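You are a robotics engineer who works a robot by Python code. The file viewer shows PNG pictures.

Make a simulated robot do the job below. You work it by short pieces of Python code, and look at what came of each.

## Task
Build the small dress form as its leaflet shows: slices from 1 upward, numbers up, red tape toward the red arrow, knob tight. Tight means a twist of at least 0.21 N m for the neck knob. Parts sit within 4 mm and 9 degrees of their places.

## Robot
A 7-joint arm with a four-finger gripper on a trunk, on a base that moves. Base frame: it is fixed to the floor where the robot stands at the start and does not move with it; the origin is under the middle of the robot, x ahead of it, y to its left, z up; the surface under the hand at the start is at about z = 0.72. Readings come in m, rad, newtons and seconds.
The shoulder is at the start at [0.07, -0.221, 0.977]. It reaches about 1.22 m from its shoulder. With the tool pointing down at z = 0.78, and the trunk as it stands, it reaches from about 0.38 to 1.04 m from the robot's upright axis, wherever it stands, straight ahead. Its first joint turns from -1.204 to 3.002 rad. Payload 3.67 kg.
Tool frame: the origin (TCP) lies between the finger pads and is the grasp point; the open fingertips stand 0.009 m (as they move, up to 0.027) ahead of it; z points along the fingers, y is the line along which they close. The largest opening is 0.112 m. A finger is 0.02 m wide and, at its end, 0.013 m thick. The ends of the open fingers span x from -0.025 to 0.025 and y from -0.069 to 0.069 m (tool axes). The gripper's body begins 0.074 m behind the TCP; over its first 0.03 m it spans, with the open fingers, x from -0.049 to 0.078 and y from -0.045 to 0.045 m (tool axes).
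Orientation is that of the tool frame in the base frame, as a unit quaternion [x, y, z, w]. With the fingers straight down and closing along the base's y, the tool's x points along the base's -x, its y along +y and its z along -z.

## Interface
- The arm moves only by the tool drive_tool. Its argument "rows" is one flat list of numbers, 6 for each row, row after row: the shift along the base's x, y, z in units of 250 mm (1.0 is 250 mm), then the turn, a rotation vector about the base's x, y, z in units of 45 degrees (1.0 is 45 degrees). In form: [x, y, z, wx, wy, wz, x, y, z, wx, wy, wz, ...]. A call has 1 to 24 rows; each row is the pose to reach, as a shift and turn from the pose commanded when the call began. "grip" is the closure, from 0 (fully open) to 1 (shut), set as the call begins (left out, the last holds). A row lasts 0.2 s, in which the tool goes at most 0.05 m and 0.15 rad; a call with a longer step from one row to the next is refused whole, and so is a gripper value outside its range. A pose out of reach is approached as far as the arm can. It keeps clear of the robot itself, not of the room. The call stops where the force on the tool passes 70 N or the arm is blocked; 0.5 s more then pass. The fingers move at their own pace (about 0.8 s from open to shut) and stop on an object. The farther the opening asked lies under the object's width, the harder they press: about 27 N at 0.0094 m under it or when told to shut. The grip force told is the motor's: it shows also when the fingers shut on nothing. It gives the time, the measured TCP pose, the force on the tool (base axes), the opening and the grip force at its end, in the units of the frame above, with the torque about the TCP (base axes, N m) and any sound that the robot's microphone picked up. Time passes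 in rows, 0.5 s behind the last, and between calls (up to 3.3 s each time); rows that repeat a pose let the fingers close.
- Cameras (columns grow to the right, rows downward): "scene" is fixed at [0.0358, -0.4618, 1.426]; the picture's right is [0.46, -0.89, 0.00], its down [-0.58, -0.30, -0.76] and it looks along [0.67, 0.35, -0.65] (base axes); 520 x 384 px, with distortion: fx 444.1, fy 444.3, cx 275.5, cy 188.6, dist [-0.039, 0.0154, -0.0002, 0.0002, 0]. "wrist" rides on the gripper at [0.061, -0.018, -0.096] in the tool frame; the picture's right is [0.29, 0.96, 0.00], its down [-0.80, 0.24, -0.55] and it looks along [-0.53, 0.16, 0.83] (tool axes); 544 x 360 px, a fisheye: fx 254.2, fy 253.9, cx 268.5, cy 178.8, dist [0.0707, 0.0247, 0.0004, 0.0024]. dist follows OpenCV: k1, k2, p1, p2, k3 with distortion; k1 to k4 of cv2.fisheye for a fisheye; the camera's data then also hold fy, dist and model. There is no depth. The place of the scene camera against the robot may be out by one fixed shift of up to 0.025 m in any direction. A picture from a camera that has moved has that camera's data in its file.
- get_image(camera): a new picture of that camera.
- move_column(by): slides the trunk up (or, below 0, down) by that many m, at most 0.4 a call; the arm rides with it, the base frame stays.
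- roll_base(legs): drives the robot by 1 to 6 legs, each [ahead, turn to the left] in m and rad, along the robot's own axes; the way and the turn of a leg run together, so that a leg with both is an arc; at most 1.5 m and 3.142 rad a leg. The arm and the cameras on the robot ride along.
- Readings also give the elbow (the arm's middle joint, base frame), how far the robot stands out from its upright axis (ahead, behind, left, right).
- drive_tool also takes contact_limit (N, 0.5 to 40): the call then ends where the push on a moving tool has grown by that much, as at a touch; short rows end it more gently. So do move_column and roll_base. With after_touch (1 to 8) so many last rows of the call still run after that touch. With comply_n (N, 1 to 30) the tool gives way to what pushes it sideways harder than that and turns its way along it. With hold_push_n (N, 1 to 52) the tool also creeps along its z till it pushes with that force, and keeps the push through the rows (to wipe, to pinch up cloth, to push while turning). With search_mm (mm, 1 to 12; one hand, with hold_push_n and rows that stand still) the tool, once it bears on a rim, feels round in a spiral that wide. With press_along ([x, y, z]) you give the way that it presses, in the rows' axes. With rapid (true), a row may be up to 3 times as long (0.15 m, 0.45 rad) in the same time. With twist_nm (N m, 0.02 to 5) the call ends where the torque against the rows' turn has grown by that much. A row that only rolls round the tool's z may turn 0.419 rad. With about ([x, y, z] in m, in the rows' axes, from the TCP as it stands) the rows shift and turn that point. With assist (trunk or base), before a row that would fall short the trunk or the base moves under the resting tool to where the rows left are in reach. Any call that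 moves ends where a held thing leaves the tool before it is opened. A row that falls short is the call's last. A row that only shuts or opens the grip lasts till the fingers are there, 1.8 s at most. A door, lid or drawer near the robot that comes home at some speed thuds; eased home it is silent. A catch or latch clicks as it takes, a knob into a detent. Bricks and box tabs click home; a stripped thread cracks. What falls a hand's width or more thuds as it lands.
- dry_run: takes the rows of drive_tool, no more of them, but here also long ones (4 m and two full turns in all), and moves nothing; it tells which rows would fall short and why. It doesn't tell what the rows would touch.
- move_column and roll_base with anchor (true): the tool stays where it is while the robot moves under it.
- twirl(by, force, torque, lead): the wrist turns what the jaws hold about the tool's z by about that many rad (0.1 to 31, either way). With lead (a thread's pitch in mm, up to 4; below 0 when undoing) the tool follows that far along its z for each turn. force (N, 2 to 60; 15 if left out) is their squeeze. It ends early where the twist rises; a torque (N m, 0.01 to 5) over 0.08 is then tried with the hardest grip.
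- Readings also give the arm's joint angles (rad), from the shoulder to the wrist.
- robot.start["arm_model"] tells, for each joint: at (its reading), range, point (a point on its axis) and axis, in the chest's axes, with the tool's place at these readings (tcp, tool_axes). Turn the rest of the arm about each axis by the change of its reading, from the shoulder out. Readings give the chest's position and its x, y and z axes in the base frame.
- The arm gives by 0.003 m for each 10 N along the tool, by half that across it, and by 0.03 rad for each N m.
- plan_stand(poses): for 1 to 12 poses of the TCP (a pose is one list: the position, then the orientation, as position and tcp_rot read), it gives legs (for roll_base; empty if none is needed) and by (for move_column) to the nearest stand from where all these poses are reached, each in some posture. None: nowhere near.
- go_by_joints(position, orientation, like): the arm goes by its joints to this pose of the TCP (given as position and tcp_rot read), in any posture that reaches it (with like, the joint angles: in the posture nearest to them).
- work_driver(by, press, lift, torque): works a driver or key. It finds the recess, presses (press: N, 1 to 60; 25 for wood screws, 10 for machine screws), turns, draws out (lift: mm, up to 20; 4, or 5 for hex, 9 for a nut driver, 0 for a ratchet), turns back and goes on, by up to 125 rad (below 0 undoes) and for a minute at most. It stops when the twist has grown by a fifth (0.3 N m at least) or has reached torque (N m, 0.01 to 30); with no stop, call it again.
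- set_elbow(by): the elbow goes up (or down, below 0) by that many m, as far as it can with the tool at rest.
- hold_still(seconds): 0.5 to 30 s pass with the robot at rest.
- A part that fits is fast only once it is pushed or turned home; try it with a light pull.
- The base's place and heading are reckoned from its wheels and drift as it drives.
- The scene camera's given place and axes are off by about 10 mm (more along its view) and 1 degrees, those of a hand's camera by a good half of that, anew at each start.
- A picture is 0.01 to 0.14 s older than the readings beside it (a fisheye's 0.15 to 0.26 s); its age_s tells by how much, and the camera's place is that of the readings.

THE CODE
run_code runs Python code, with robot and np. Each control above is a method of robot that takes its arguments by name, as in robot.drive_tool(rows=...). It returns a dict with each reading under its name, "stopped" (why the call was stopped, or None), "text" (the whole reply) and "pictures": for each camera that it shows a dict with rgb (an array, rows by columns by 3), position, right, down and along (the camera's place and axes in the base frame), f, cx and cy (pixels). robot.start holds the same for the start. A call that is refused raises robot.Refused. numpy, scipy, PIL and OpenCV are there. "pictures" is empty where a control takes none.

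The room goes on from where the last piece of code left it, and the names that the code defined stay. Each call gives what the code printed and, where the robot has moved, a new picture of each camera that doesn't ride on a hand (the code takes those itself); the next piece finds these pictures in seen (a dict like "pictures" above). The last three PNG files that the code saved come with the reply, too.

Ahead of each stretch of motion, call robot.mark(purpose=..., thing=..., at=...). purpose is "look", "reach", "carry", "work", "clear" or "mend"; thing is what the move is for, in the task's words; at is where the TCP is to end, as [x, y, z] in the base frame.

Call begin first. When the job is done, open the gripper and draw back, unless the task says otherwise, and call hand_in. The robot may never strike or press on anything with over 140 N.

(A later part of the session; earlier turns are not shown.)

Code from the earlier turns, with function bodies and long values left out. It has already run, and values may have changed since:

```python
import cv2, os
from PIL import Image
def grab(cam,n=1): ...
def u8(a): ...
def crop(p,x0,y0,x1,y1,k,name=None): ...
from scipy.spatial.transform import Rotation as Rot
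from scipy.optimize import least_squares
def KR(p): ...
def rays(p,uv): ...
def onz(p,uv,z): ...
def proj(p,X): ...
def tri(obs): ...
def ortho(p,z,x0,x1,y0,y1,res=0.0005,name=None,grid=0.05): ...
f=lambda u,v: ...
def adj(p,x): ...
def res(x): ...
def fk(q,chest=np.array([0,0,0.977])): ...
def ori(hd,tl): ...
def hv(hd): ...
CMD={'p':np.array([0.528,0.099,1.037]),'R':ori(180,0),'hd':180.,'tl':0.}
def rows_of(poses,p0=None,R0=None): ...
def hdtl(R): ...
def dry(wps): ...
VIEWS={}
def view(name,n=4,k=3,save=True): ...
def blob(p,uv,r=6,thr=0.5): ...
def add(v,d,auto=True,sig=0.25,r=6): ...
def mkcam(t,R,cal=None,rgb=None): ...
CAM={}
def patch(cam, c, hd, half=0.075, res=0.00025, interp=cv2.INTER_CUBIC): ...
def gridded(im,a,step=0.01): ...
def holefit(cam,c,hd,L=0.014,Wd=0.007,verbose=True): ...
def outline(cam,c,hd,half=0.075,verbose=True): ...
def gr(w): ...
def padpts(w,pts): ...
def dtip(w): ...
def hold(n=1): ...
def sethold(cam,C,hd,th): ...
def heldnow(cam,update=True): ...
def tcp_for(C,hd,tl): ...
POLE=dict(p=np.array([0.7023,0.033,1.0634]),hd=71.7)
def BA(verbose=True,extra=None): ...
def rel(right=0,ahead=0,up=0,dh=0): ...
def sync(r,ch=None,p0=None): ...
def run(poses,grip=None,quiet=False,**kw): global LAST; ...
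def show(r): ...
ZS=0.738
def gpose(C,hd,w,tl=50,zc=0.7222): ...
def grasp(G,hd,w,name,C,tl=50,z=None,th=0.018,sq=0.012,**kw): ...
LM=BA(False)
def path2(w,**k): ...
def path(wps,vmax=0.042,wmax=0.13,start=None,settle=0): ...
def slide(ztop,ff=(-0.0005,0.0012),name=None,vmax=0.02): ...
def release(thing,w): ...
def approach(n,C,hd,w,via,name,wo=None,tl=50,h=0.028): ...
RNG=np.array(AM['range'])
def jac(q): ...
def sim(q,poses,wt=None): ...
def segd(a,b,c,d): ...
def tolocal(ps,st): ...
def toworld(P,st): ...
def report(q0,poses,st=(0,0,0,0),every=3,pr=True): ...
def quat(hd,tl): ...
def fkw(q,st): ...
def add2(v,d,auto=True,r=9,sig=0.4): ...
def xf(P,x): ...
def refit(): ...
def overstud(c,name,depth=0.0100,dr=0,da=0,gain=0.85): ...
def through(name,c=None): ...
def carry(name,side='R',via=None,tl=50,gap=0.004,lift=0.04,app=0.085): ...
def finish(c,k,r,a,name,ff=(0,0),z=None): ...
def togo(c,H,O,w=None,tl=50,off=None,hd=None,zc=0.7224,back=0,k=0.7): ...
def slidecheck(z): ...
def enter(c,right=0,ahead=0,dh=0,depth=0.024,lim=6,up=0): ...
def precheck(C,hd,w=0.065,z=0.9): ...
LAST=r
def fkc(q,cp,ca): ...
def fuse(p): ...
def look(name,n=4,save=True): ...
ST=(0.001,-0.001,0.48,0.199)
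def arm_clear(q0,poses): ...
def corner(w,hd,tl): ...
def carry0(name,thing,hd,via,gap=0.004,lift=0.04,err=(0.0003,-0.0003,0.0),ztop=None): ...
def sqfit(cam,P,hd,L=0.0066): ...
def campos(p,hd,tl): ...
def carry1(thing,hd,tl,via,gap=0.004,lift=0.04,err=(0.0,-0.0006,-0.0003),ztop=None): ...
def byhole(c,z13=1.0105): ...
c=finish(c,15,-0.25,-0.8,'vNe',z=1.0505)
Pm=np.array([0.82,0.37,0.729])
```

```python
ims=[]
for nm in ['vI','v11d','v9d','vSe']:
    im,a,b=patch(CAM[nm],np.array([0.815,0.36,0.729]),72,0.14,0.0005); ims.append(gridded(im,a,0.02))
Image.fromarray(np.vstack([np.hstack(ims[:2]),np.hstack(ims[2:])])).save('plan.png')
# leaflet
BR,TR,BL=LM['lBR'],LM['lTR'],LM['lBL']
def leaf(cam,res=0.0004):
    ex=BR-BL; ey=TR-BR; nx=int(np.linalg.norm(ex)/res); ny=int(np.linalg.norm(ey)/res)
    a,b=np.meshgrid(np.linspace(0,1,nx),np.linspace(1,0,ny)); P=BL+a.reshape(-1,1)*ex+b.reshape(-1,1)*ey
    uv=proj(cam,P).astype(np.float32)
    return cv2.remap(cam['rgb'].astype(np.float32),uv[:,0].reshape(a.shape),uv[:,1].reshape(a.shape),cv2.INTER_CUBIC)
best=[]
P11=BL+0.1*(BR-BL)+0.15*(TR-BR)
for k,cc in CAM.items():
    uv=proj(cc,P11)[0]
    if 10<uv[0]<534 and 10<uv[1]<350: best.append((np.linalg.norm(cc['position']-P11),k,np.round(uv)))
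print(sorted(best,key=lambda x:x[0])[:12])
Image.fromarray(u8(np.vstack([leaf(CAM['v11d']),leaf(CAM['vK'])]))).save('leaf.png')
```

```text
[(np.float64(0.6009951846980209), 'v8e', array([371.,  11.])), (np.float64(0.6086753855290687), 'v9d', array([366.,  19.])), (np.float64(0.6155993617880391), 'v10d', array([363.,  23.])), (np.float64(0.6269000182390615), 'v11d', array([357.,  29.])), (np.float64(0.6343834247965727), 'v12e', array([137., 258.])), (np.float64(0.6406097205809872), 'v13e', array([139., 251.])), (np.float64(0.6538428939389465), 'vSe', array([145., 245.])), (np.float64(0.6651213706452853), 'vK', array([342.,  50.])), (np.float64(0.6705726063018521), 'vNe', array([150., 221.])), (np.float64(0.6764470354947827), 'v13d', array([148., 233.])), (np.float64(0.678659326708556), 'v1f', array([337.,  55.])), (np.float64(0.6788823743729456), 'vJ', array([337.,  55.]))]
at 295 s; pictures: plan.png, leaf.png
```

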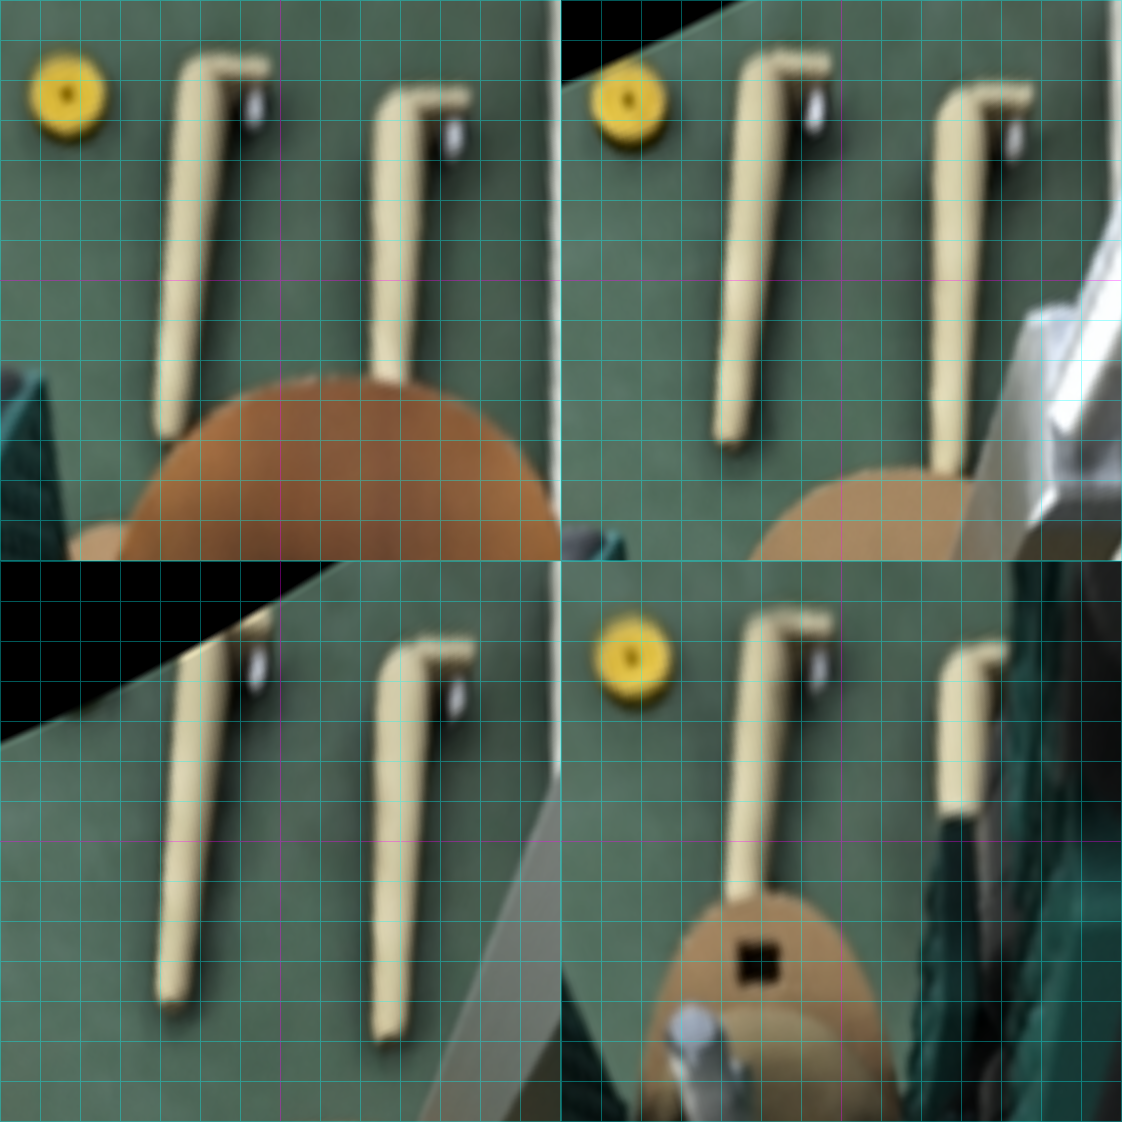

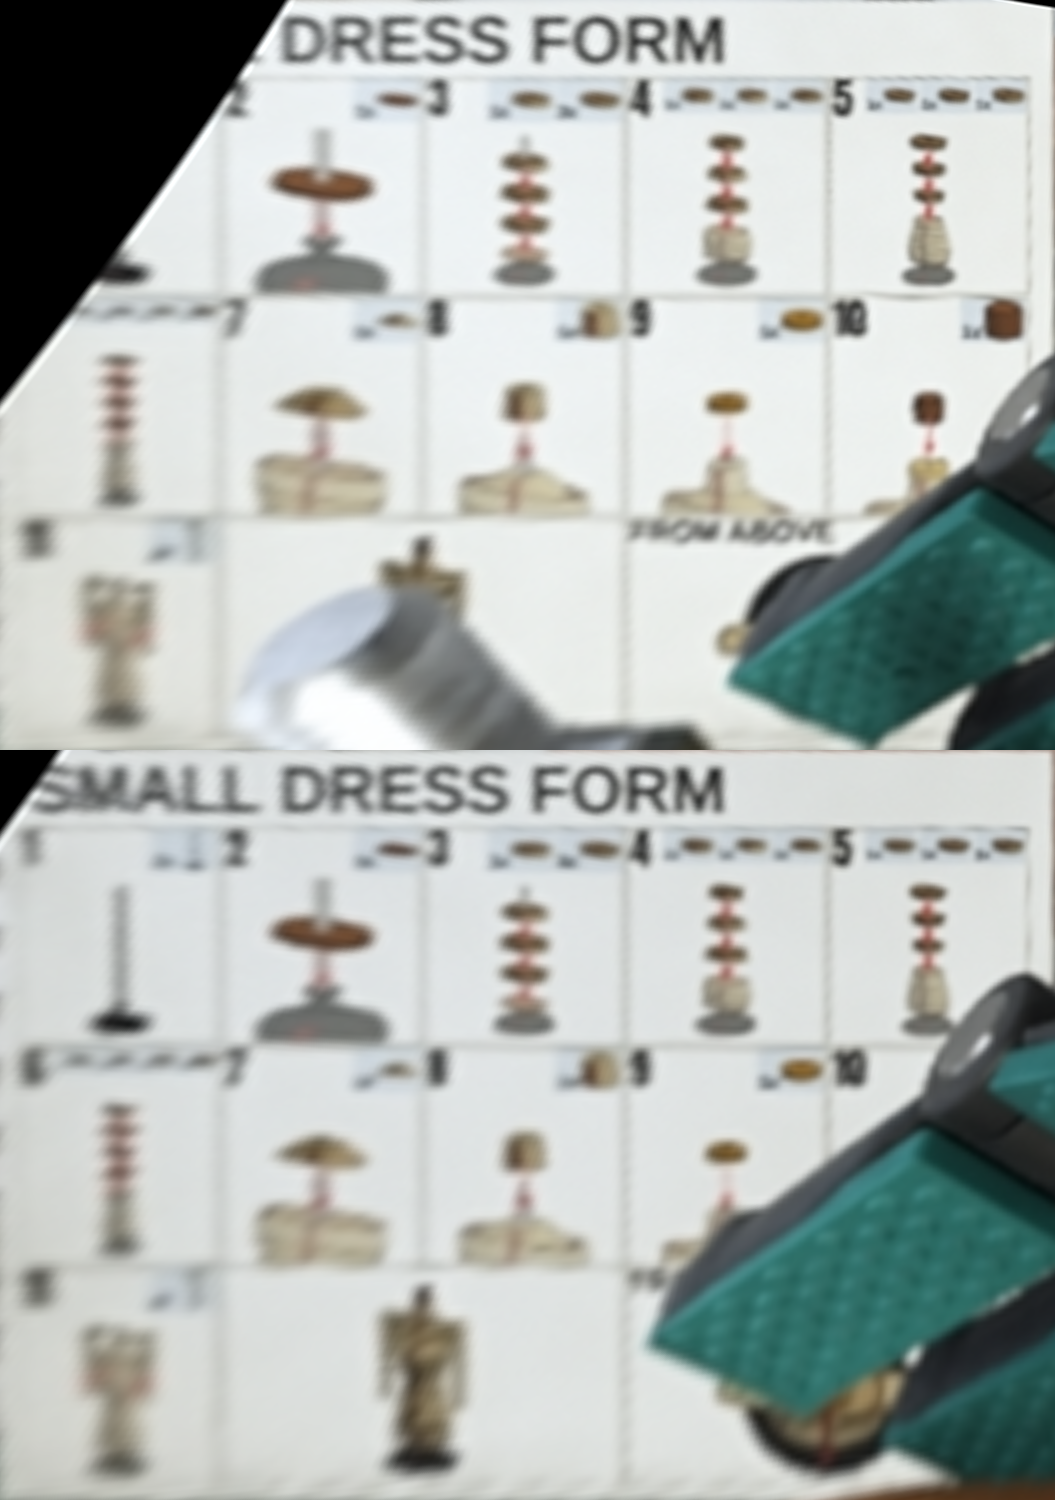

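```python
for k in range(1,13):
    cc=CAM['v%da'%k]; Cc=LM[str(k)].copy(); Cc[2]=ZS
    x=cc['Rtool'][:,0]; hd=np.degrees(np.arctan2(x[1],x[0]))
    try:
        o=outline(cc,Cc,hd,half=0.08,verbose=False); print(k,'top z %.3f'%(0.778+0.018*k),'long %.1f short %.1f'%(o[2]*1e3,o[3]*1e3))
    except Exception as e: print(k,e)
```

```text
1 top z 0.796 long 116.0 short 81.3
2 top z 0.814 long 104.8 short 77.8
3 top z 0.832 long 105.1 short 73.8
4 top z 0.850 long 96.6 short 65.3
5 top z 0.868 long 84.9 short 58.6
6 top z 0.886 long 79.0 short 54.3
7 top z 0.904 long 86.5 short 61.5
8 top z 0.922 long 93.3 short 68.5
9 top z 0.940 long 100.5 short 79.5
10 top z 0.958 long 104.4 short 79.1
11 top z 0.976 long 108.0 short 74.7
12 top z 0.994 long 124.6 short 57.7
at 295 s; pictures: none, as the robot has not moved
```

```python
U=hv(-17.9); V=hv(72.1)
def uv_(p): return np.round([np.dot(p,U),np.dot(p,V)],3)
S=CAM['S']
for n,px in dict(FR=(364,371.7),BR=(498,216.7),FL=(77,119)).items(): print(n,uv_(onz(S,np.array([px],float),0.72)[0]))
cc=CAM['vSe']
for n,px in dict(FL=(797,818),edge=(1060,268),wall=(1300,705)).items(): print(n,uv_(onz(cc,np.array([f(*px)]),0.72 if n!='wall' else 0.0)[0]))
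F0=np.r_[POLE['p'][:2],0]; print('form',uv_(F0),'washer',uv_(LM['wash']))
# arm grasp points (about 95 mm below the top)
Pc=np.array([0.815,0.36,0.729])
gA=Pc+(190-280)*0.0005*U+(280-235)*0.0005*V; gB=Pc+(398-280)*0.0005*U+(280-270)*0.0005*V; print(gA,gB)
KN=np.array([0.83,-0.065,0.742])
def seq(beta=30,hw=20,tw=30,hwp=0):
    out={}
    W=np.r_[LM['wash'][:2],0.75]
    out['wash']=[(F0+[0,0,1.11],252,0),(F0+[-0.03,0.12,1.12],330,15),(W+[-0.02,-0.1,0.17],360+hw,tw),(W,360+hw,tw)]
    out['wash_pl']=[(W+[-0.02,-0.1,0.2],360+hw,tw),(F0+[-0.01,0.1,1.11],360+hwp,tw),(F0+[0,0,1.08],360+hwp,tw)]
    out['knob']=[(F0+[0.02,-0.1,1.11],340,10),(KN+[0,0,0.15],330,0),(KN+[0,0,0.01],330,0)]
    out['knob_pl']=[(KN+[0,0,0.2],330,0),(F0+[0.03,-0.05,1.12],330,0),(F0+[0,0,1.09],330,0)]
    return out
def keyposes(beta=30):
    o={}
    for n,g in (('A',gA),('B',gB)): o[n]=(np.r_[g[:2],0.722]-ori(72,-beta)@np.array([0.025,0,0.027]),72,-beta)
    o['L']=(F0+0.083*V-0.027*U+[0,0,0.935],-18,90-beta); o['R']=(F0-0.083*V+0.027*U+[0,0,0.935],162,90-beta)
    return o
print(keyposes())
def iks(pose,st,n=25,rng=np.random.default_rng(0)):
    res=[]; pl=tolocal([pose],st)[0]
    for i in range(n):
        q=rng.uniform(RNG[:,0]*0.6,RNG[:,1]*0.6); q[0]=rng.uniform(0.8,2.4); q[3]=1.4; q[1]=rng.uniform(0,0.8); q[2]*=0.4
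        o=sim(q,[pl]*5); q,e=o[-1]
        if e<1e-3: res.append((np.min(np.minimum(q-RNG[:,0],RNG[:,1]-q)),q))
    res.sort(key=lambda x:-x[0]); return res
import time; t0=time.time()
for st in [(0,0,0.5,0.2),(0,0,30,0.2),(0,0,40,0.2),(0.06,0.16,30,0.2),(0.05,0.25,15,0.2),(0.08,0.30,0,0.2)]:
    print(st)
    for k,p in keyposes(25).items():
        r=iks(p,st,8); print('  ',k,[(round(m,2),np.round(q,1).tolist()) for m,q in r[:2]])
print(time.time()-t0)
```

```text
FR [ 0.504 -0.282]
BR [ 1.006 -0.282]
FL [0.534 0.788]
FL [0.508 0.758]
edge [0.508 0.241]
wall [-0.848  1.034]
form [0.658 0.248] washer [0.559 0.682]
[0.7791 0.3952 0.729 ] [0.8727 0.3466 0.729 ]
{'A': (array([0.7766, 0.3875, 0.7579]), 72, -30), 'B': (array([0.8702, 0.3389, 0.7579]), 72, -30), 'L': (array([0.7019, 0.1207, 0.935 ]), -18, 60), 'R': (array([ 0.7023, -0.0539,  0.935 ]), 162, 60)}
(0, 0, 0.5, 0.2)
   A []
   B []
   L [(np.float64(0.19), [2.2, -0.2, 0.7, 2.0, 1.0, 1.4, 2.6]), (np.float64(0.08), [2.2, -0.3, 0.6, 2.0, -2.1, -1.3, -0.4])]
   R [(np.float64(0.29), [1.9, 0.2, 0.5, 1.3, 0.0, -1.7, 0.7]), (np.float64(0.24), [2.0, -0.0, 0.1, 1.3, 0.3, -1.8, 0.4])]
(0, 0, 30, 0.2)
   A [(np.float64(0.01), [1.8, -0.4, -0.2, 1.0, 0.1, -1.2, 2.6]), (np.float64(0.0), [1.8, -0.4, -0.2, 1.0, 0.1, -1.2, 2.6])]
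   B [(np.float64(0.24), [1.4, 0.2, 1.5, 0.8, 1.5, 1.8, -0.2]), (np.float64(0.05), [1.6, -0.3, -0.5, 0.8, 0.4, -1.3, 2.4])]
   L [(np.float64(0.16), [2.2, 0.2, 0.4, 2.2, 1.0, 1.5, 2.8]), (np.float64(0.0), [2.4, -0.4, 0.1, 2.2, -2.0, -0.9, 0.0])]
   R [(np.float64(0.44), [2.2, 0.6, -0.1, 1.6, 0.2, -1.6, 0.4]), (np.float64(0.41), [2.2, 0.4, -0.2, 1.6, 0.3, -1.6, 0.2])]
(0, 0, 40, 0.2)
   A [(np.float64(0.55), [1.7, 0.4, 0.9, 1.1, 2.0, 1.5, 0.1]), (np.float64(0.0), [1.8, -0.4, -0.6, 1.1, -2.6, 1.2, -0.7])]
   B [(np.float64(0.61), [1.7, 0.3, 0.7, 1.0, 2.2, 1.4, -0.2]), (np.float64(0.6), [1.7, 0.3, 0.6, 1.0, 2.3, 1.4, -0.2])]
   L [(np.float64(0.18), [2.3, -0.2, -0.0, 2.3, -2.0, -1.0, 0.1]), (np.float64(0.08), [2.3, 0.3, 0.3, 2.3, 1.0, 1.5, 2.9])]
   R [(np.float64(0.48), [2.4, 0.9, -0.2, 1.7, -0.0, -1.5, 0.5]), (np.float64(0.48), [2.4, 0.9, -0.2, 1.7, -0.0, -1.5, 0.5])]
(0.06, 0.16, 30, 0.2)
   A [(np.float64(0.52), [1.9, 0.1, 0.4, 1.5, 2.3, 1.0, -0.0]), (np.float64(0.52), [1.6, 0.5, 1.0, 1.5, 1.8, 1.5, 0.2])]
   B [(np.float64(0.61), [1.9, 0.3, 0.4, 1.4, 2.3, 1.1, -0.1]), (np.float64(0.43), [1.6, 0.6, 1.1, 1.4, 1.7, 1.6, 0.1])]
   L []
   R [(np.float64(0.46), [2.4, 0.7, -0.4, 1.8, -0.0, -1.5, 0.2]), (np.float64(0.46), [2.4, 0.8, -0.3, 1.8, -0.1, -1.5, 0.3])]
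(0.05, 0.25, 15, 0.2)
   A [(np.float64(0.54), [1.8, 0.1, 0.7, 1.5, 2.0, 1.2, 0.0]), (np.float64(0.0), [2.0, -0.4, 0.0, 1.5, -0.1, -0.9, 2.6])]
   B [(np.float64(0.55), [1.7, 0.3, 1.0, 1.3, 1.8, 1.5, -0.1]), (np.float64(0.12), [1.9, 0.1, 0.4, 1.3, -0.9, -1.1, 2.9])]
   L [(np.float64(0.02), [2.1, 0.6, 0.5, 2.5, 0.5, 1.7, 2.6]), (np.float64(0.02), [2.3, -0.1, 0.1, 2.5, -2.5, -1.3, 0.1])]
   R [(np.float64(0.34), [2.2, 0.5, -0.2, 1.6, -0.0, -1.7, 0.2]), (np.float64(0.31), [2.2, 0.7, 0.0, 1.6, -0.2, -1.7, 0.4])]
(0.08, 0.3, 0, 0.2)
   A [(np.float64(0.48), [1.6, 0.1, 1.1, 1.5, 1.7, 1.5, 0.1]), (np.float64(0.2), [1.9, -0.2, 0.6, 1.5, 2.2, 1.1, -0.1])]
   B [(np.float64(0.33), [1.8, -0.1, 0.7, 1.3, 2.1, 1.3, -0.2]), (np.float64(0.08), [1.9, -0.3, 0.3, 1.3, 2.6, 1.0, -0.5])]
   L [(np.float64(0.05), [1.8, 0.7, 0.9, 2.5, 0.3, 1.8, 2.2]), (np.float64(0.05), [1.0, 0.9, 1.8, 2.5, -0.0, 1.9, 1.5])]
   R [(np.float64(0.28), [2.1, 0.3, -0.0, 1.5, -0.0, -1.7, 0.1]), (np.float64(0.27), [2.1, 0.4, 0.0, 1.5, -0.1, -1.7, 0.2])]
5.139398813247681
at 295 s; pictures: none, as the robot has not moved
```

```python
def best_q(pose,st,q0):
    p,hd,tl=tolocal([pose],st)[0]; Rd=ori(hd,tl)
    def res(q):
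        t,R,P,_=fk(q); m=np.minimum(q-RNG[:,0],RNG[:,1]-q)
        return np.r_[(t-p)*100,Rot.from_matrix(R@Rd.T).as_rotvec()*30,np.maximum(0.6-m,0)**2*3,0.02*(q-q0)]
    o=least_squares(res,q0,max_nfev=40); q=o.x; e=np.linalg.norm(o.fun[:6])
    return q,np.min(np.minimum(q-RNG[:,0],RNG[:,1]-q))-(e>0.1)*e
def moment(q):
    t,R,P,_=fk(q); return 4*(P[1][1]+P[3][1])/2+3*(P[3][1]+P[5][1])/2+1.5*(P[5][1]+t[1])/2
for v in ['v5a','v5b','v6a','v7a','v7b','v7c','v8a','v10a','v13a','vSa']:
    print(v,round(moment(np.array(VIEWS[v]['q'])),2),VIEWS[v].get('ca',[0,0,0])[2])
seeds=dict(A=np.array([1.8,-0.1,0.2,1.2,0,-1.2,2.5]),B=np.array([1.8,-0.1,0.2,1.2,0,-1.2,2.5]),L=np.array([2.2,0.1,0.5,2.1,1.0,1.4,2.6]),R=np.array([2.1,0.4,0,1.5,0.1,-1.6,0.4]))
t0=time.time(); out=[]
for beta in (20,30):
  KP=keyposes(beta)
  for st in [(0,0,p,dz) for p in (30,40,50) for dz in (0.1,0.2,0.35)]+[(x,y,p,dz) for x,y in ((0,0.15),(-0.05,0.2),(0,0.3),(-0.05,0.3),(0.03,0.4),(0.08,0.45)) for p in (0,15,30) for dz in (0.2,)]:
    r={k:best_q(KP[k],st,seeds[k]) for k in KP}
    out.append((min(v[1] for v in r.values()),beta,st,[round(v[1],2) for v in r.values()],round(moment(r['R'][0]),2)))
for o in sorted(out,key=lambda x:-x[0])[:30]: print(round(o[0],2),o[1:])
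print(time.time()-t0)
```

```text
v5a -4.48 0
v5b -4.52 0
v6a -3.36 0
v7a -5.32 0
v7b -3.46 [0.0003, -0.0007, 1.0]
v7c -3.5 [0.0004, -0.0006, 1.0]
v8a -2.37 [0.0002, -0.0004, 1.0]
v10a -3.11 [0.0002, -0.0005, 1.0]
v13a -3.06 [0.0, -0.0003, 1.0]
vSa -2.86 [0.0001, -0.0003, 1.0]
0.24 (30, (0, 0, 40, 0.35), [np.float64(0.25), np.float64(0.37), np.float64(0.24), np.float64(0.67)], np.float64(-4.32))
0.21 (30, (-0.05, 0.2, 15, 0.2), [np.float64(0.21), np.float64(0.33), np.float64(0.26), np.float64(0.27)], np.float64(-3.64))
0.2 (20, (0, 0, 30, 0.1), [np.float64(0.2), np.float64(0.31), np.float64(0.23), np.float64(0.3)], np.float64(-4.09))
0.2 (30, (0, 0, 50, 0.35), [np.float64(0.34), np.float64(0.46), np.float64(0.2), np.float64(0.68)], np.float64(-4.77))
0.2 (30, (-0.05, 0.3, 15, 0.2), [np.float64(0.27), np.float64(0.39), np.float64(0.2), np.float64(0.21)], np.float64(-3.97))
0.19 (20, (0, 0, 40, 0.2), [np.float64(0.28), np.float64(0.39), np.float64(0.19), np.float64(0.41)], np.float64(-4.54))
0.19 (20, (0, 0, 30, 0.2), [np.float64(0.19), np.float64(0.3), np.float64(0.24), np.float64(0.38)], np.float64(-4.03))
0.19 (30, (0, 0, 30, 0.1), [np.float64(0.19), np.float64(0.29), np.float64(0.23), np.float64(0.43)], np.float64(-3.91))
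0.18 (30, (0, 0, 40, 0.2), [np.float64(0.25), np.float64(0.36), np.float64(0.18), np.float64(0.55)], np.float64(-4.23))
0.17 (30, (0, 0, 30, 0.2), [np.float64(0.17), np.float64(0.29), np.float64(0.27), np.float64(0.53)], np.float64(-3.86))
0.17 (20, (0, 0, 30, 0.35), [np.float64(0.18), np.float64(0.3), np.float64(0.17), np.float64(0.46)], np.float64(-3.97))
0.16 (20, (0, 0.15, 15, 0.2), [np.float64(0.16), np.float64(0.28), np.float64(0.21), np.float64(0.23)], np.float64(-3.55))
0.15 (30, (0, 0.15, 15, 0.2), [np.float64(0.15), np.float64(0.25), np.float64(0.21), np.float64(0.39)], np.float64(-3.44))
0.14 (30, (0, 0, 40, 0.1), [np.float64(0.26), np.float64(0.37), np.float64(0.14), np.float64(0.41)], np.float64(-3.99))
0.14 (20, (0, 0, 40, 0.1), [np.float64(0.29), np.float64(0.4), np.float64(0.14), np.float64(0.24)], np.float64(-4.87))
0.13 (30, (-0.05, 0.2, 30, 0.2), [np.float64(0.32), np.float64(0.44), np.float64(0.13), np.float64(0.34)], np.float64(-4.53))
0.13 (20, (-0.05, 0.2, 30, 0.2), [np.float64(0.36), np.float64(0.48), np.float64(0.13), np.float64(0.16)], np.float64(-4.62))
0.13 (30, (0, 0.3, 0, 0.2), [np.float64(0.13), np.float64(0.25), np.float64(0.22), np.float64(0.22)], np.float64(-2.9))
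0.13 (30, (0.03, 0.4, 0, 0.2), [np.float64(0.18), np.float64(0.29), np.float64(0.13), np.float64(0.21)], np.float64(-3.25))
0.11 (30, (-0.05, 0.3, 0, 0.2), [np.float64(0.17), np.float64(0.25), np.float64(0.33), np.float64(0.11)], np.float64(-2.89))
0.1 (30, (0, 0, 50, 0.2), [np.float64(0.35), np.float64(0.46), np.float64(0.1), np.float64(0.52)], np.float64(-4.48))
0.1 (20, (-0.05, 0.2, 15, 0.2), [np.float64(0.24), np.float64(0.36), np.float64(0.25), np.float64(0.1)], np.float64(-3.72))
0.09 (30, (0, 0.3, 15, 0.2), [np.float64(0.23), np.float64(0.35), np.float64(0.09), np.float64(0.31)], np.float64(-3.91))
0.09 (20, (0, 0.3, 15, 0.2), [np.float64(0.26), np.float64(0.38), np.float64(0.09), np.float64(0.13)], np.float64(-3.97))
0.09 (30, (-0.05, 0.3, 30, 0.2), [np.float64(0.38), np.float64(0.5), np.float64(0.09), np.float64(0.28)], np.float64(-4.82))
0.09 (20, (-0.05, 0.3, 30, 0.2), [np.float64(0.44), np.float64(0.56), np.float64(0.09), np.float64(0.1)], np.float64(-4.88))
0.08 (20, (0, 0.15, 30, 0.2), [np.float64(0.28), np.float64(0.4), np.float64(0.08), np.float64(0.29)], np.float64(-4.41))
0.08 (30, (0, 0.15, 30, 0.2), [np.float64(0.25), np.float64(0.36), np.float64(0.08), np.float64(0.45)], np.float64(-4.3))
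0.06 (30, (0, 0, 50, 0.1), [np.float64(0.35), np.float64(0.46), np.float64(0.06), np.float64(0.38)], np.float64(-4.28))
0.05 (20, (0, 0, 50, 0.1), [np.float64(0.38), np.float64(0.49), np.float64(0.05), np.float64(0.27)], np.float64(-4.54))
13.895864486694336
at 295 s; pictures: none, as the robot has not moved
```

```python
ST2=(0,0,35.5,0.2)
def emu(ps,st=ST2):  # poses for stand st -> equivalent poses for the present stand
    L=tolocal(ps,st); return [(toworld(p[0],ST),p[1]+ST[2],p[2]) for p in L]
q0=np.array(LAST['joint angles'])
up=rel(0,0,48); q1=sim(q0,tolocal(path([up]),ST))[-1][0]
s0=(toworld(tolocal([up],ST)[0][0],ST2),up[1]+35,up[2]); print(s0)
W=np.r_[LM['wash'][:2],0.76]; KP=keyposes(30)
segs={}
segs['wash']=[(W+[-0.08,-0.04,0.2],360+20,20),(W+[0,0,0.04],360+68,33),(W,360+68,33)]
segs['washpl']=[(W+[0,-0.02,0.1],360+62,33),(F0+[0,0.12,1.10],360+20,33),(F0+[0,0,1.09],360+5,33)]
segs['knob']=[(F0+[0.03,-0.08,1.12],330,15),(KN+[0,0,0.15],290,0),(KN+[0,0,0.01],290,0)]
segs['knobpl']=[(KN+[0,0,0.2],290,0),(F0+[0.03,-0.05,1.12],290,0),(F0+[0,0,1.09],290,0)]
segs['B']=[(F0+[0,0.02,1.16],270,0),(F0+[0.08,0.2,1.10],170,-5),(KP['B'][0]+[0,0,0.12],85,-27),(KP['B'][0],72,-30)]
segs['R']=[(KP['B'][0]+[-0.01,0,0.12],75,-30),(F0+[0.1,0.17,1.12],100,-10),(F0+[0.06,-0.03,1.2],140,35),(KP['R'][0]+[-0.01,-0.04,0.14],162,60),(KP['R'][0],162,60)]
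q=q1; s=s0
for k,w in segs.items():
    P=path(w,start=s); print(k,len(P)); q,mf,me,mm=report(q,P,ST2,every=6); print('   fore %.3f err %.3f margin %.2f moment %.2f'%(mf,me,mm,moment(q))); s=w[-1]
```

```text
(array([0.5552, 0.4278, 1.1087]), np.float64(287.87469989031996), np.float64(-5.0))
wash 23
0 [0.558 0.428 1.107] 291 -4 [ 2.62 -0.04  0.42  1.78 -0.16 -0.82 -0.83] e0.000 elb [0.4  0.06 1.61] wr [0.56 0.41 1.33] fore 0.476 hand 0.422
6 [0.602 0.43  1.055] 334 7 [ 2.49 -0.04  0.46  1.72 -0.5  -0.86 -1.33] e0.000 elb [0.44 0.09 1.57] wr [0.58 0.44 1.27] fore 0.457 hand 0.409
12 [0.656 0.436 0.968] 376 19 [ 2.39 -0.05  0.39  1.78 -0.92 -0.54 -1.73] e0.000 elb [0.47 0.11 1.53] wr [0.59 0.42 1.18] fore 0.395 hand 0.401
18 [0.725 0.467 0.867] 419 31 [ 2.22 -0.13  0.14  1.71 -1.37  0.08 -1.97] e0.000 elb [0.49 0.17 1.46] wr [0.67 0.37 1.06] fore 0.312 hand 0.339
22 [0.741 0.477 0.76 ] 428 33 [ 2.02 -0.24 -0.03  1.59 -1.16  0.34 -2.24] e0.000 elb [0.5  0.23 1.36] wr [0.7  0.37 0.95] fore 0.296 hand 0.332
   fore 0.296 err 0.000 margin 0.16 moment -1.06
washpl 17
0 [0.741 0.475 0.78 ] 427 33 [ 2.06 -0.23 -0.02  1.61 -1.18  0.32 -2.21] e0.000 elb [0.49 0.23 1.38] wr [0.69 0.36 0.97] fore 0.297 hand 0.330
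6 [0.727 0.363 0.994] 407 33 [ 2.51 -0.12  0.05  1.96 -1.22  0.11 -1.96] e0.000 elb [0.42 0.11 1.57] wr [0.64 0.27 1.18] fore 0.274 hand 0.273
12 [0.702 0.148 1.1  ] 379 33 [ 2.86 -0.05 -0.11  2.28 -1.11 -0.04 -1.82] e0.000 elb [ 0.32 -0.01  1.67] wr [0.59 0.11 1.29] fore 0.260 hand 0.120
16 [0.702 0.033 1.09 ] 365 33 [ 2.85 -0.14 -0.33  2.38 -1.06  0.06 -1.76] e0.000 elb [0.3  0.01 1.66] wr [0.58 0.02 1.28] fore 0.244 hand 0.026
   fore 0.244 err 0.000 margin 0.10 moment -2.00
knob 18
0 [0.703 0.024 1.097] 362 31 [ 2.9  -0.04 -0.29  2.37 -1.07 -0.08 -1.74] e0.000 elb [ 0.31 -0.04  1.67] wr [0.59 0.02 1.29] fore 0.251 hand 0.035
6 [ 0.744 -0.051  1.11 ] 323 12 [ 2.93  0.31 -0.26  2.12 -0.66 -0.71 -1.72] e0.000 elb [ 0.4  -0.2   1.65] wr [ 0.71 -0.02  1.33] fore 0.269 hand 0.105
12 [ 0.829 -0.065  0.907] 290 0 [ 2.52  0.52 -0.25  1.88 -0.48 -0.56 -1.41] e0.000 elb [ 0.58 -0.19  1.52] wr [ 0.83 -0.06  1.13] fore 0.173 hand 0.160
17 [ 0.83  -0.065  0.752] 290 0 [ 2.21  0.55 -0.18  1.8  -0.49 -0.36 -1.39] e0.000 elb [ 0.65 -0.15  1.41] wr [ 0.83 -0.06  0.97] fore 0.147 hand 0.161
   fore 0.147 err 0.000 margin 0.00 moment -3.80
knobpl 14
0 [ 0.83  -0.065  0.771] 290 0 [ 2.25  0.55 -0.19  1.81 -0.49 -0.38 -1.39] e0.000 elb [ 0.64 -0.15  1.43] wr [ 0.83 -0.06  0.99] fore 0.148 hand 0.161
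6 [ 0.817 -0.061  1.002] 290 0 [ 2.69  0.48 -0.27  1.91 -0.45 -0.69 -1.42] e0.000 elb [ 0.52 -0.21  1.57] wr [ 0.82 -0.06  1.22] fore 0.218 hand 0.149
12 [0.705 0.028 1.095] 290 0 [ 2.87  0.3  -0.17  2.1  -0.35 -0.75 -1.28] e0.000 elb [ 0.41 -0.17  1.64] wr [0.7  0.03 1.32] fore 0.252 hand 0.031
13 [0.702 0.033 1.09 ] 290 0 [ 2.86  0.29 -0.16  2.1  -0.35 -0.74 -1.28] e0.000 elb [ 0.42 -0.17  1.64] wr [0.7  0.03 1.31] fore 0.248 hand 0.026
   fore 0.148 err 0.000 margin 0.05 moment -2.90
B 33
0 [0.702 0.037 1.106] 286 0 [ 2.88  0.27 -0.16  2.09 -0.31 -0.77 -1.24] e0.000 elb [ 0.4  -0.16  1.65] wr [0.7  0.04 1.33] fore 0.264 hand 0.043
6 [0.712 0.096 1.154] 242 -0 [ 2.84  0.05 -0.2   1.98  0.03 -0.85 -0.69] e0.000 elb [ 0.36 -0.06  1.66] wr [0.71 0.09 1.38] fore 0.318 hand 0.111
12 [0.753 0.184 1.126] 198 -3 [ 2.67 -0.17 -0.27  1.84  0.35 -0.85 -0.1 ] e0.000 elb [0.36 0.08 1.62] wr [0.74 0.18 1.35] fore 0.322 hand 0.171
18 [0.798 0.256 1.081] 155 -7 [ 2.46 -0.36 -0.4   1.67  0.55 -0.89  0.62] e0.000 elb [0.36 0.19 1.54] wr [0.77 0.27 1.3 ] fore 0.341 hand 0.243
24 [0.851 0.318 0.986] 112 -19 [ 2.17 -0.4  -0.46  1.35  0.33 -1.01  1.63] e0.000 elb [0.42 0.26 1.42] wr [0.82 0.38 1.2 ] fore 0.371 hand 0.321
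30 [0.87  0.339 0.791] 75 -29 [ 1.65 -0.36 -0.79  0.85  0.53 -1.4   2.29] e0.000 elb [0.5  0.28 1.19] wr [0.9  0.44 0.98] fore 0.314 hand 0.349
32 [0.87  0.339 0.758] 72 -30 [ 1.58 -0.34 -0.81  0.78  0.56 -1.43  2.36] e0.000 elb [0.51 0.27 1.16] wr [0.9  0.44 0.95] fore 0.299 hand 0.349
   fore 0.264 err 0.000 margin 0.00 moment -1.24
R 29
0 [0.869 0.339 0.778] 72 -30 [ 1.62 -0.35 -0.8   0.81  0.55 -1.43  2.34] e0.000 elb [0.5  0.27 1.17] wr [0.9  0.44 0.97] fore 0.307 hand 0.348
6 [0.834 0.294 1.011] 84 -24 [ 2.15 -0.4  -0.52  1.3   0.33 -1.25  2.06] e0.000 elb [0.42 0.26 1.41] wr [0.84 0.38 1.21] fore 0.377 hand 0.292
12 [0.789 0.141 1.159] 112 2 [ 2.56 -0.29 -0.57  1.76  0.64 -1.09  1.1 ] e0.000 elb [0.36 0.14 1.58] wr [0.79 0.13 1.38] fore 0.343 hand 0.168
18 [0.762 0.002 1.2  ] 140 35 [ 2.7   0.17 -0.54  1.72  0.49 -1.47  0.55] e0.000 elb [ 0.45 -0.08  1.63] wr [ 0.86 -0.08  1.38] fore 0.372 hand 0.152
24 [ 0.692 -0.092  1.042] 162 60 [ 2.5   0.46 -0.46  1.77  0.23 -1.62  0.21] e0.000 elb [ 0.57 -0.17  1.53] wr [ 0.87 -0.15  1.15] fore 0.265 hand 0.125
28 [ 0.702 -0.054  0.935] 162 60 [ 2.3   0.49 -0.34  1.71  0.27 -1.5   0.2 ] e0.000 elb [ 0.63 -0.14  1.45] wr [ 0.88 -0.11  1.05] fore 0.210 hand 0.087
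   fore 0.210 err 0.000 margin 0.00 moment -3.82
at 295 s; pictures: none, as the robot has not moved
```

```python
def rows_cont(ps):
    out=[]; prev=np.zeros(3)
    for p in ps:
        rv=Rot.from_matrix(ori(p[1],p[2])@CMD['R'].T).as_rotvec(); a=np.linalg.norm(rv)
        if a>1e-6:
            alt=rv/a*(a-2*np.pi)
            if np.linalg.norm(alt-prev)<np.linalg.norm(rv-prev): rv=alt
        prev=rv; out+=list((np.array(p[0])-CMD['p'])/0.25)+list(rv/(np.pi/4))
    return [float(v) for v in out]
def dryc(ps):
    try: print(robot.dry_run(rows=rows_cont(ps))['text'])
    except robot.Refused as e: print('refused',e)
for st in [(0,0,35.5,0.2),(0,0,38,0.3),(0,0,40,0.36)]:
    print(st)
    w=[up]+emu(segs['wash']+segs['washpl']+segs['knob']+segs['knobpl'],st); dryc(w)
    w=[up]+emu(segs['knobpl'][-1:]+segs['B']+segs['R'],st); dryc(w)
```

```text
(0, 0, 35.5, 0.2)
every row is in reach
every row is in reach
(0, 0, 38, 0.3)
every row is in reach
every row is in reach
(0, 0, 40, 0.36)
every row is in reach
every row is in reach
at 295 s; pictures: scene
```

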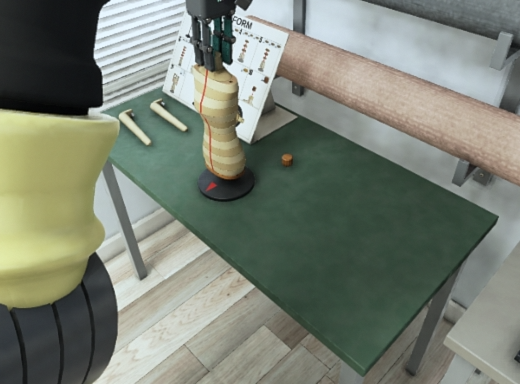

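```python
segs['A']=[(KP['A'][0]+[0,0,0.12],85,-27),(KP['A'][0],72,-30)]
cands={
 'a':[(KP['A'][0]+[-0.01,-0.01,0.12],70,-25),(F0+[0.02,0.26,1.02],40,15),(KP['L'][0]+[0.015,0.05,0.14],-10,55),(KP['L'][0]+[0,0,0.1],-18,60),(KP['L'][0],-18,60)],
 'b':[(KP['A'][0]+[-0.01,-0.01,0.12],72,-20),(F0+[0.04,0.28,1.0],72,30),(F0+[0.02,0.2,1.06],40,58),(KP['L'][0]+[0,0,0.1],-18,60),(KP['L'][0],-18,60)],
 'c':[(KP['A'][0]+[-0.01,-0.01,0.12],60,-28),(F0+[0.04,0.28,1.0],10,-10),(F0+[0.02,0.2,1.06],-18,30),(KP['L'][0]+[0,0,0.1],-18,60),(KP['L'][0],-18,60)]}
for st in [(0,0,35.5,0.2),(0,0,38,0.3)]:
  qq=sim(q1,tolocal(path(segs['knobpl'][-1:]+segs['B'][:2]+segs['A'],start=(s0[0],s0[1],s0[2])),st))[-1][0]; print(st,np.round(qq,2))
  for k,w in cands.items():
    P=path(w,start=segs['A'][-1]); q,mf,me,mm=report(qq,P,st,every=5,pr=(st[2]==35.5)); print(k,'   fore %.3f err %.3f margin %.2f'%(mf,me,mm),np.round(q,2))
    dryc([up]+emu(segs['knobpl'][-1:]+segs['B'][:2]+segs['A']+w,st))
```

```text
(0, 0, 35.5, 0.2) [ 1.74 -0.39 -0.44  0.97  0.29 -1.3   2.54]
0 [0.775 0.387 0.778] 72 -30 [ 1.78 -0.4  -0.42  1.01  0.28 -1.3   2.53] e0.000 elb [0.47 0.29 1.25] wr [0.81 0.49 0.97] fore 0.358 hand 0.361
5 [0.746 0.35  0.953] 61 -11 [ 2.24 -0.4  -0.3   1.49  0.49 -1.03  2.47] e0.000 elb [0.4  0.25 1.45] wr [0.77 0.39 1.17] fore 0.364 hand 0.319
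10 [0.722 0.289 1.024] 38 17 [ 2.55 -0.39 -0.24  1.94  0.98 -0.54  2.34] e0.000 elb [0.32 0.19 1.56] wr [0.67 0.25 1.24] fore 0.277 hand 0.244
15 [0.72  0.231 1.063] 11 40 [ 2.79 -0.13  0.07  2.19  1.68  0.12  1.89] e0.153 elb [0.32 0.04 1.65] wr [0.56 0.21 1.27] fore 0.306 hand 0.228
20 [0.704 0.126 1.047] -17 60 [ 2.97 -0.13  0.07  2.43  1.68  0.12  1.89] e0.739 elb [ 0.25 -0.01  1.68] wr [0.48 0.13 1.28] fore 0.327 hand 0.175
24 [0.702 0.121 0.935] -18 60 [ 2.97 -0.13  0.07  2.45  1.68  0.12  1.89] e0.851 elb [ 0.25 -0.01  1.68] wr [0.48 0.13 1.28] fore 0.325 hand 0.173
a    fore 0.265 err 0.851 margin 0.00 [ 2.97 -0.13  0.07  2.45  1.68  0.12  1.89]
every row is in reach
0 [0.775 0.387 0.778] 72 -29 [ 1.79 -0.4  -0.42  1.02  0.29 -1.28  2.53] e0.000 elb [0.47 0.29 1.25] wr [0.81 0.49 0.97] fore 0.358 hand 0.361
5 [0.757 0.357 0.94 ] 72 -1 [ 2.26 -0.39 -0.29  1.57  0.63 -0.85  2.16] e0.000 elb [0.4  0.24 1.46] wr [0.76 0.36 1.16] fore 0.341 hand 0.328
10 [0.739 0.303 1.012] 71 35 [ 2.54  0.17  0.05  1.99  1.3  -0.23  1.19] e0.000 elb [ 0.5  -0.02  1.58] wr [0.7  0.18 1.19] fore 0.197 hand 0.196
15 [0.723 0.24  1.059] 43 57 [2.48 0.47 0.35 2.39 1.6  0.07 0.89] e0.866 elb [ 0.57 -0.14  1.53] wr [0.52 0.14 1.14] fore 0.223 hand 0.224
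20 [0.71  0.166 1.055] 7 59 [2.48 0.47 0.35 2.51 1.6  0.07 0.89] e1.476 elb [ 0.57 -0.14  1.53] wr [0.47 0.11 1.13] fore 0.251 hand 0.253
25 [0.702 0.121 0.968] -18 60 [2.48 0.47 0.35 2.51 1.6  0.07 0.89] e1.851 elb [ 0.57 -0.14  1.53] wr [0.47 0.11 1.13] fore 0.251 hand 0.253
27 [0.702 0.121 0.935] -18 60 [2.48 0.47 0.35 2.51 1.6  0.07 0.89] e1.851 elb [ 0.57 -0.14  1.53] wr [0.47 0.11 1.13] fore 0.251 hand 0.253
b    fore 0.197 err 1.852 margin 0.00 [2.48 0.47 0.35 2.51 1.6  0.07 0.89]
every row is in reach
0 [0.775 0.387 0.779] 71 -30 [ 1.78 -0.4  -0.43  1.    0.3  -1.31  2.55] e0.000 elb [0.47 0.29 1.25] wr [0.81 0.49 0.97] fore 0.357 hand 0.361
5 [0.757 0.358 0.938] 41 -23 [ 2.08 -0.4  -0.42  1.28  0.53 -1.36  2.8 ] e0.000 elb [0.43 0.27 1.39] wr [0.82 0.41 1.14] fore 0.369 hand 0.329
10 [0.741 0.308 1.006] 7 -8 [ 2.3  -0.4  -0.48  1.63  0.82 -1.13  3.  ] e0.072 elb [0.39 0.24 1.48] wr [0.8  0.28 1.22] fore 0.306 hand 0.257
15 [0.727 0.255 1.056] -16 20 [ 2.48 -0.4  -0.5   1.97  1.01 -0.68  3.  ] e0.241 elb [0.34 0.2  1.54] wr [0.72 0.15 1.25] fore 0.220 hand 0.143
20 [0.704 0.132 1.044] -18 57 [ 2.64 -0.4  -0.05  2.3   1.31  0.54  2.92] e0.000 elb [0.28 0.18 1.58] wr [0.53 0.19 1.16] fore 0.256 hand 0.099
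24 [0.702 0.121 0.935] -18 60 [2.35 0.02 0.17 2.29 1.1  1.13 3.  ] e0.000 elb [0.51 0.09 1.52] wr [0.52 0.18 1.05] fore 0.231 hand 0.087
c    fore 0.179 err 0.377 margin 0.00 [2.35 0.02 0.17 2.29 1.1  1.13 3.  ]
would fall short: row 8, 9, 10, 11 (row 8: the arm would meet the robot's body; short by 0.043 m and 0.332 rad; another posture of the arm reaches the last pose; with assist the robot looks for a place from which the rows are in reach)
(0, 0, 38, 0.3) [ 1.55 -0.37 -0.61  0.87  0.44 -1.28  2.51]
a    fore 0.151 err 1.020 margin 0.00 [ 1.74 -0.4  -0.7   2.41  2.86 -0.19  2.21]
every row is in reach
b    fore 0.156 err 1.020 margin 0.00 [ 1.74 -0.4  -0.7   2.41  2.86 -0.19  2.21]
every row is in reach
c    fore 0.212 err 0.216 margin 0.00 [2.08 0.28 0.27 2.23 0.94 1.42 3.  ]
would fall short: row 8, 9, 10, 11 (row 8: the arm would meet the robot's body; short by 0.011 m and 0.07 rad; another posture of the arm reaches the last pose; with assist the robot looks for a place from which the rows are in reach)
at 295 s; pictures: scene
```

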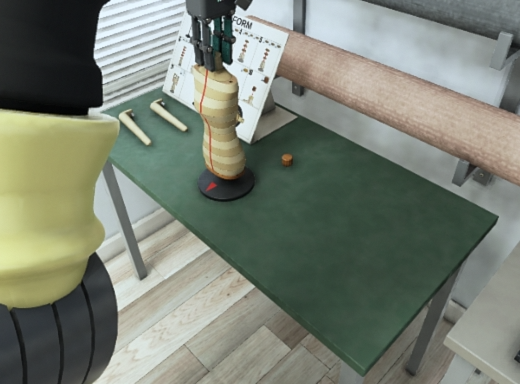

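```python
robot.mark(purpose='clear',thing='neck',at=[float(v) for v in up[0]])
run(hold(1),grip=gr(0.054),quiet=True)
run(path([up],vmax=0.03),quiet=True)
s=grab('scene',6); crop(s,160,0,300,130,7,'sc0.png')
Wg=gpose(LM['wash'],68,0.037,33,0.7218)
robot.mark(purpose='reach',thing='washer',at=[float(v) for v in Wg])
r=robot.roll_base(legs=[[0.0,float(np.radians(35))]]); LAST=r; print(r['text'])
CMD['hd']+=35; sync(r); print(CMD)
```

```text
time_s: 299.7
position: [0.5575, 0.4264, 1.1059]
tcp_rot: [0.806, -0.59, -0.035, -0.023]
force: [-0.3, 0.0, 0.1]
torque: [0.01, 0.02, -0.02]
width: 0.0541
gripper_force: 0.0
joint angles: [2.623, -0.045, 0.417, 1.789, -0.134, -0.812, -0.787]
elbow: [0.3977, 0.0571, 1.611]
trunk travel left (down, up): [-0.624, 0.216]
robot x, y, heading: [0.0013, 0.0013, 0.618]
stands out: [0.766, 0.28, 0.3, 0.3]
chest position: [0.0005, 0.0006, 1.1769]
chest axes: [[0.8157, 0.5785, -0.0002], [-0.5785, 0.8157, 0.0], [0.0001, 0.0001, 1.0]]
{'p': array([0.5575, 0.4264, 1.1059]), 'R': array([[ 0.301 , -0.9532, -0.0293],
       [-0.95  , -0.3024,  0.0784],
       [-0.0836,  0.0042, -0.9965]]), 'hd': np.float64(287.6011436837855), 'tl': np.float64(-4.795761417336689)}
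at 300 s; pictures: scene, sc0.png
```

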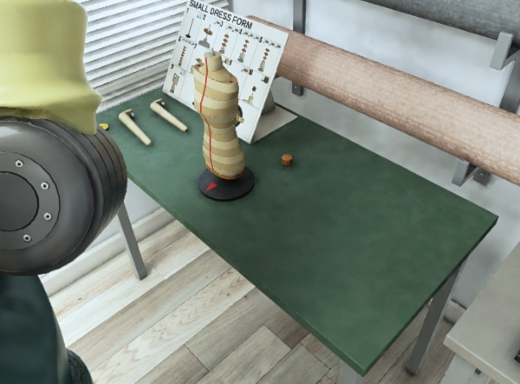

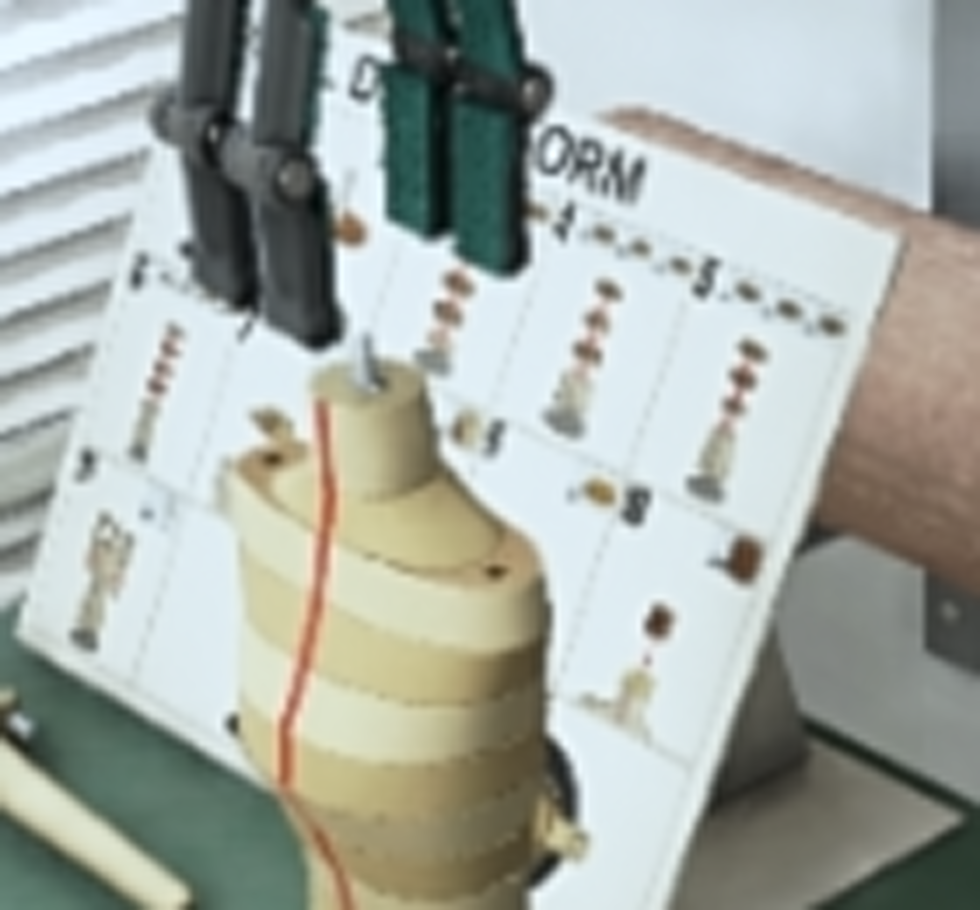

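```python
Rz=Rot.from_euler('z',35.345-0.487,degrees=True).as_matrix()
p=Rz@(up[0]-[0.0003,0.0002,0])+[0.0005,0.0006,0]; print(p,CMD['p'])
CMD.update(p=p,hd=up[1]+34.86,tl=-5,R=ori(up[1]+34.86,-5)); ST=(0.0005,0.0006,35.345,0.2)
c=look('vW0',n=6)
im=cv2.resize(c['rgb'].astype(np.float32),None,fx=3,fy=3,interpolation=cv2.INTER_CUBIC); im=u8(im).copy()
for k in ['wash','lBR','lBL','lTR','stud','arrow']:
    u,v=proj(c,LM[k])[0]; cv2.circle(im,(int(u*3+1),int(v*3+1)),6,(255,0,0),1)
Image.fromarray(im).save('vW0.png')
```

```text
[0.5581 0.4262 1.1077] [0.5575 0.4264 1.1059]
vW0 fused-cmd mm [-0.7 -1.  -1.7] deg [-0.26  0.24 -0.16] fk [-0.5 -0.9 -1.9] lean [0.0001, 0.0001]
at 300 s; pictures: vW0.png
```

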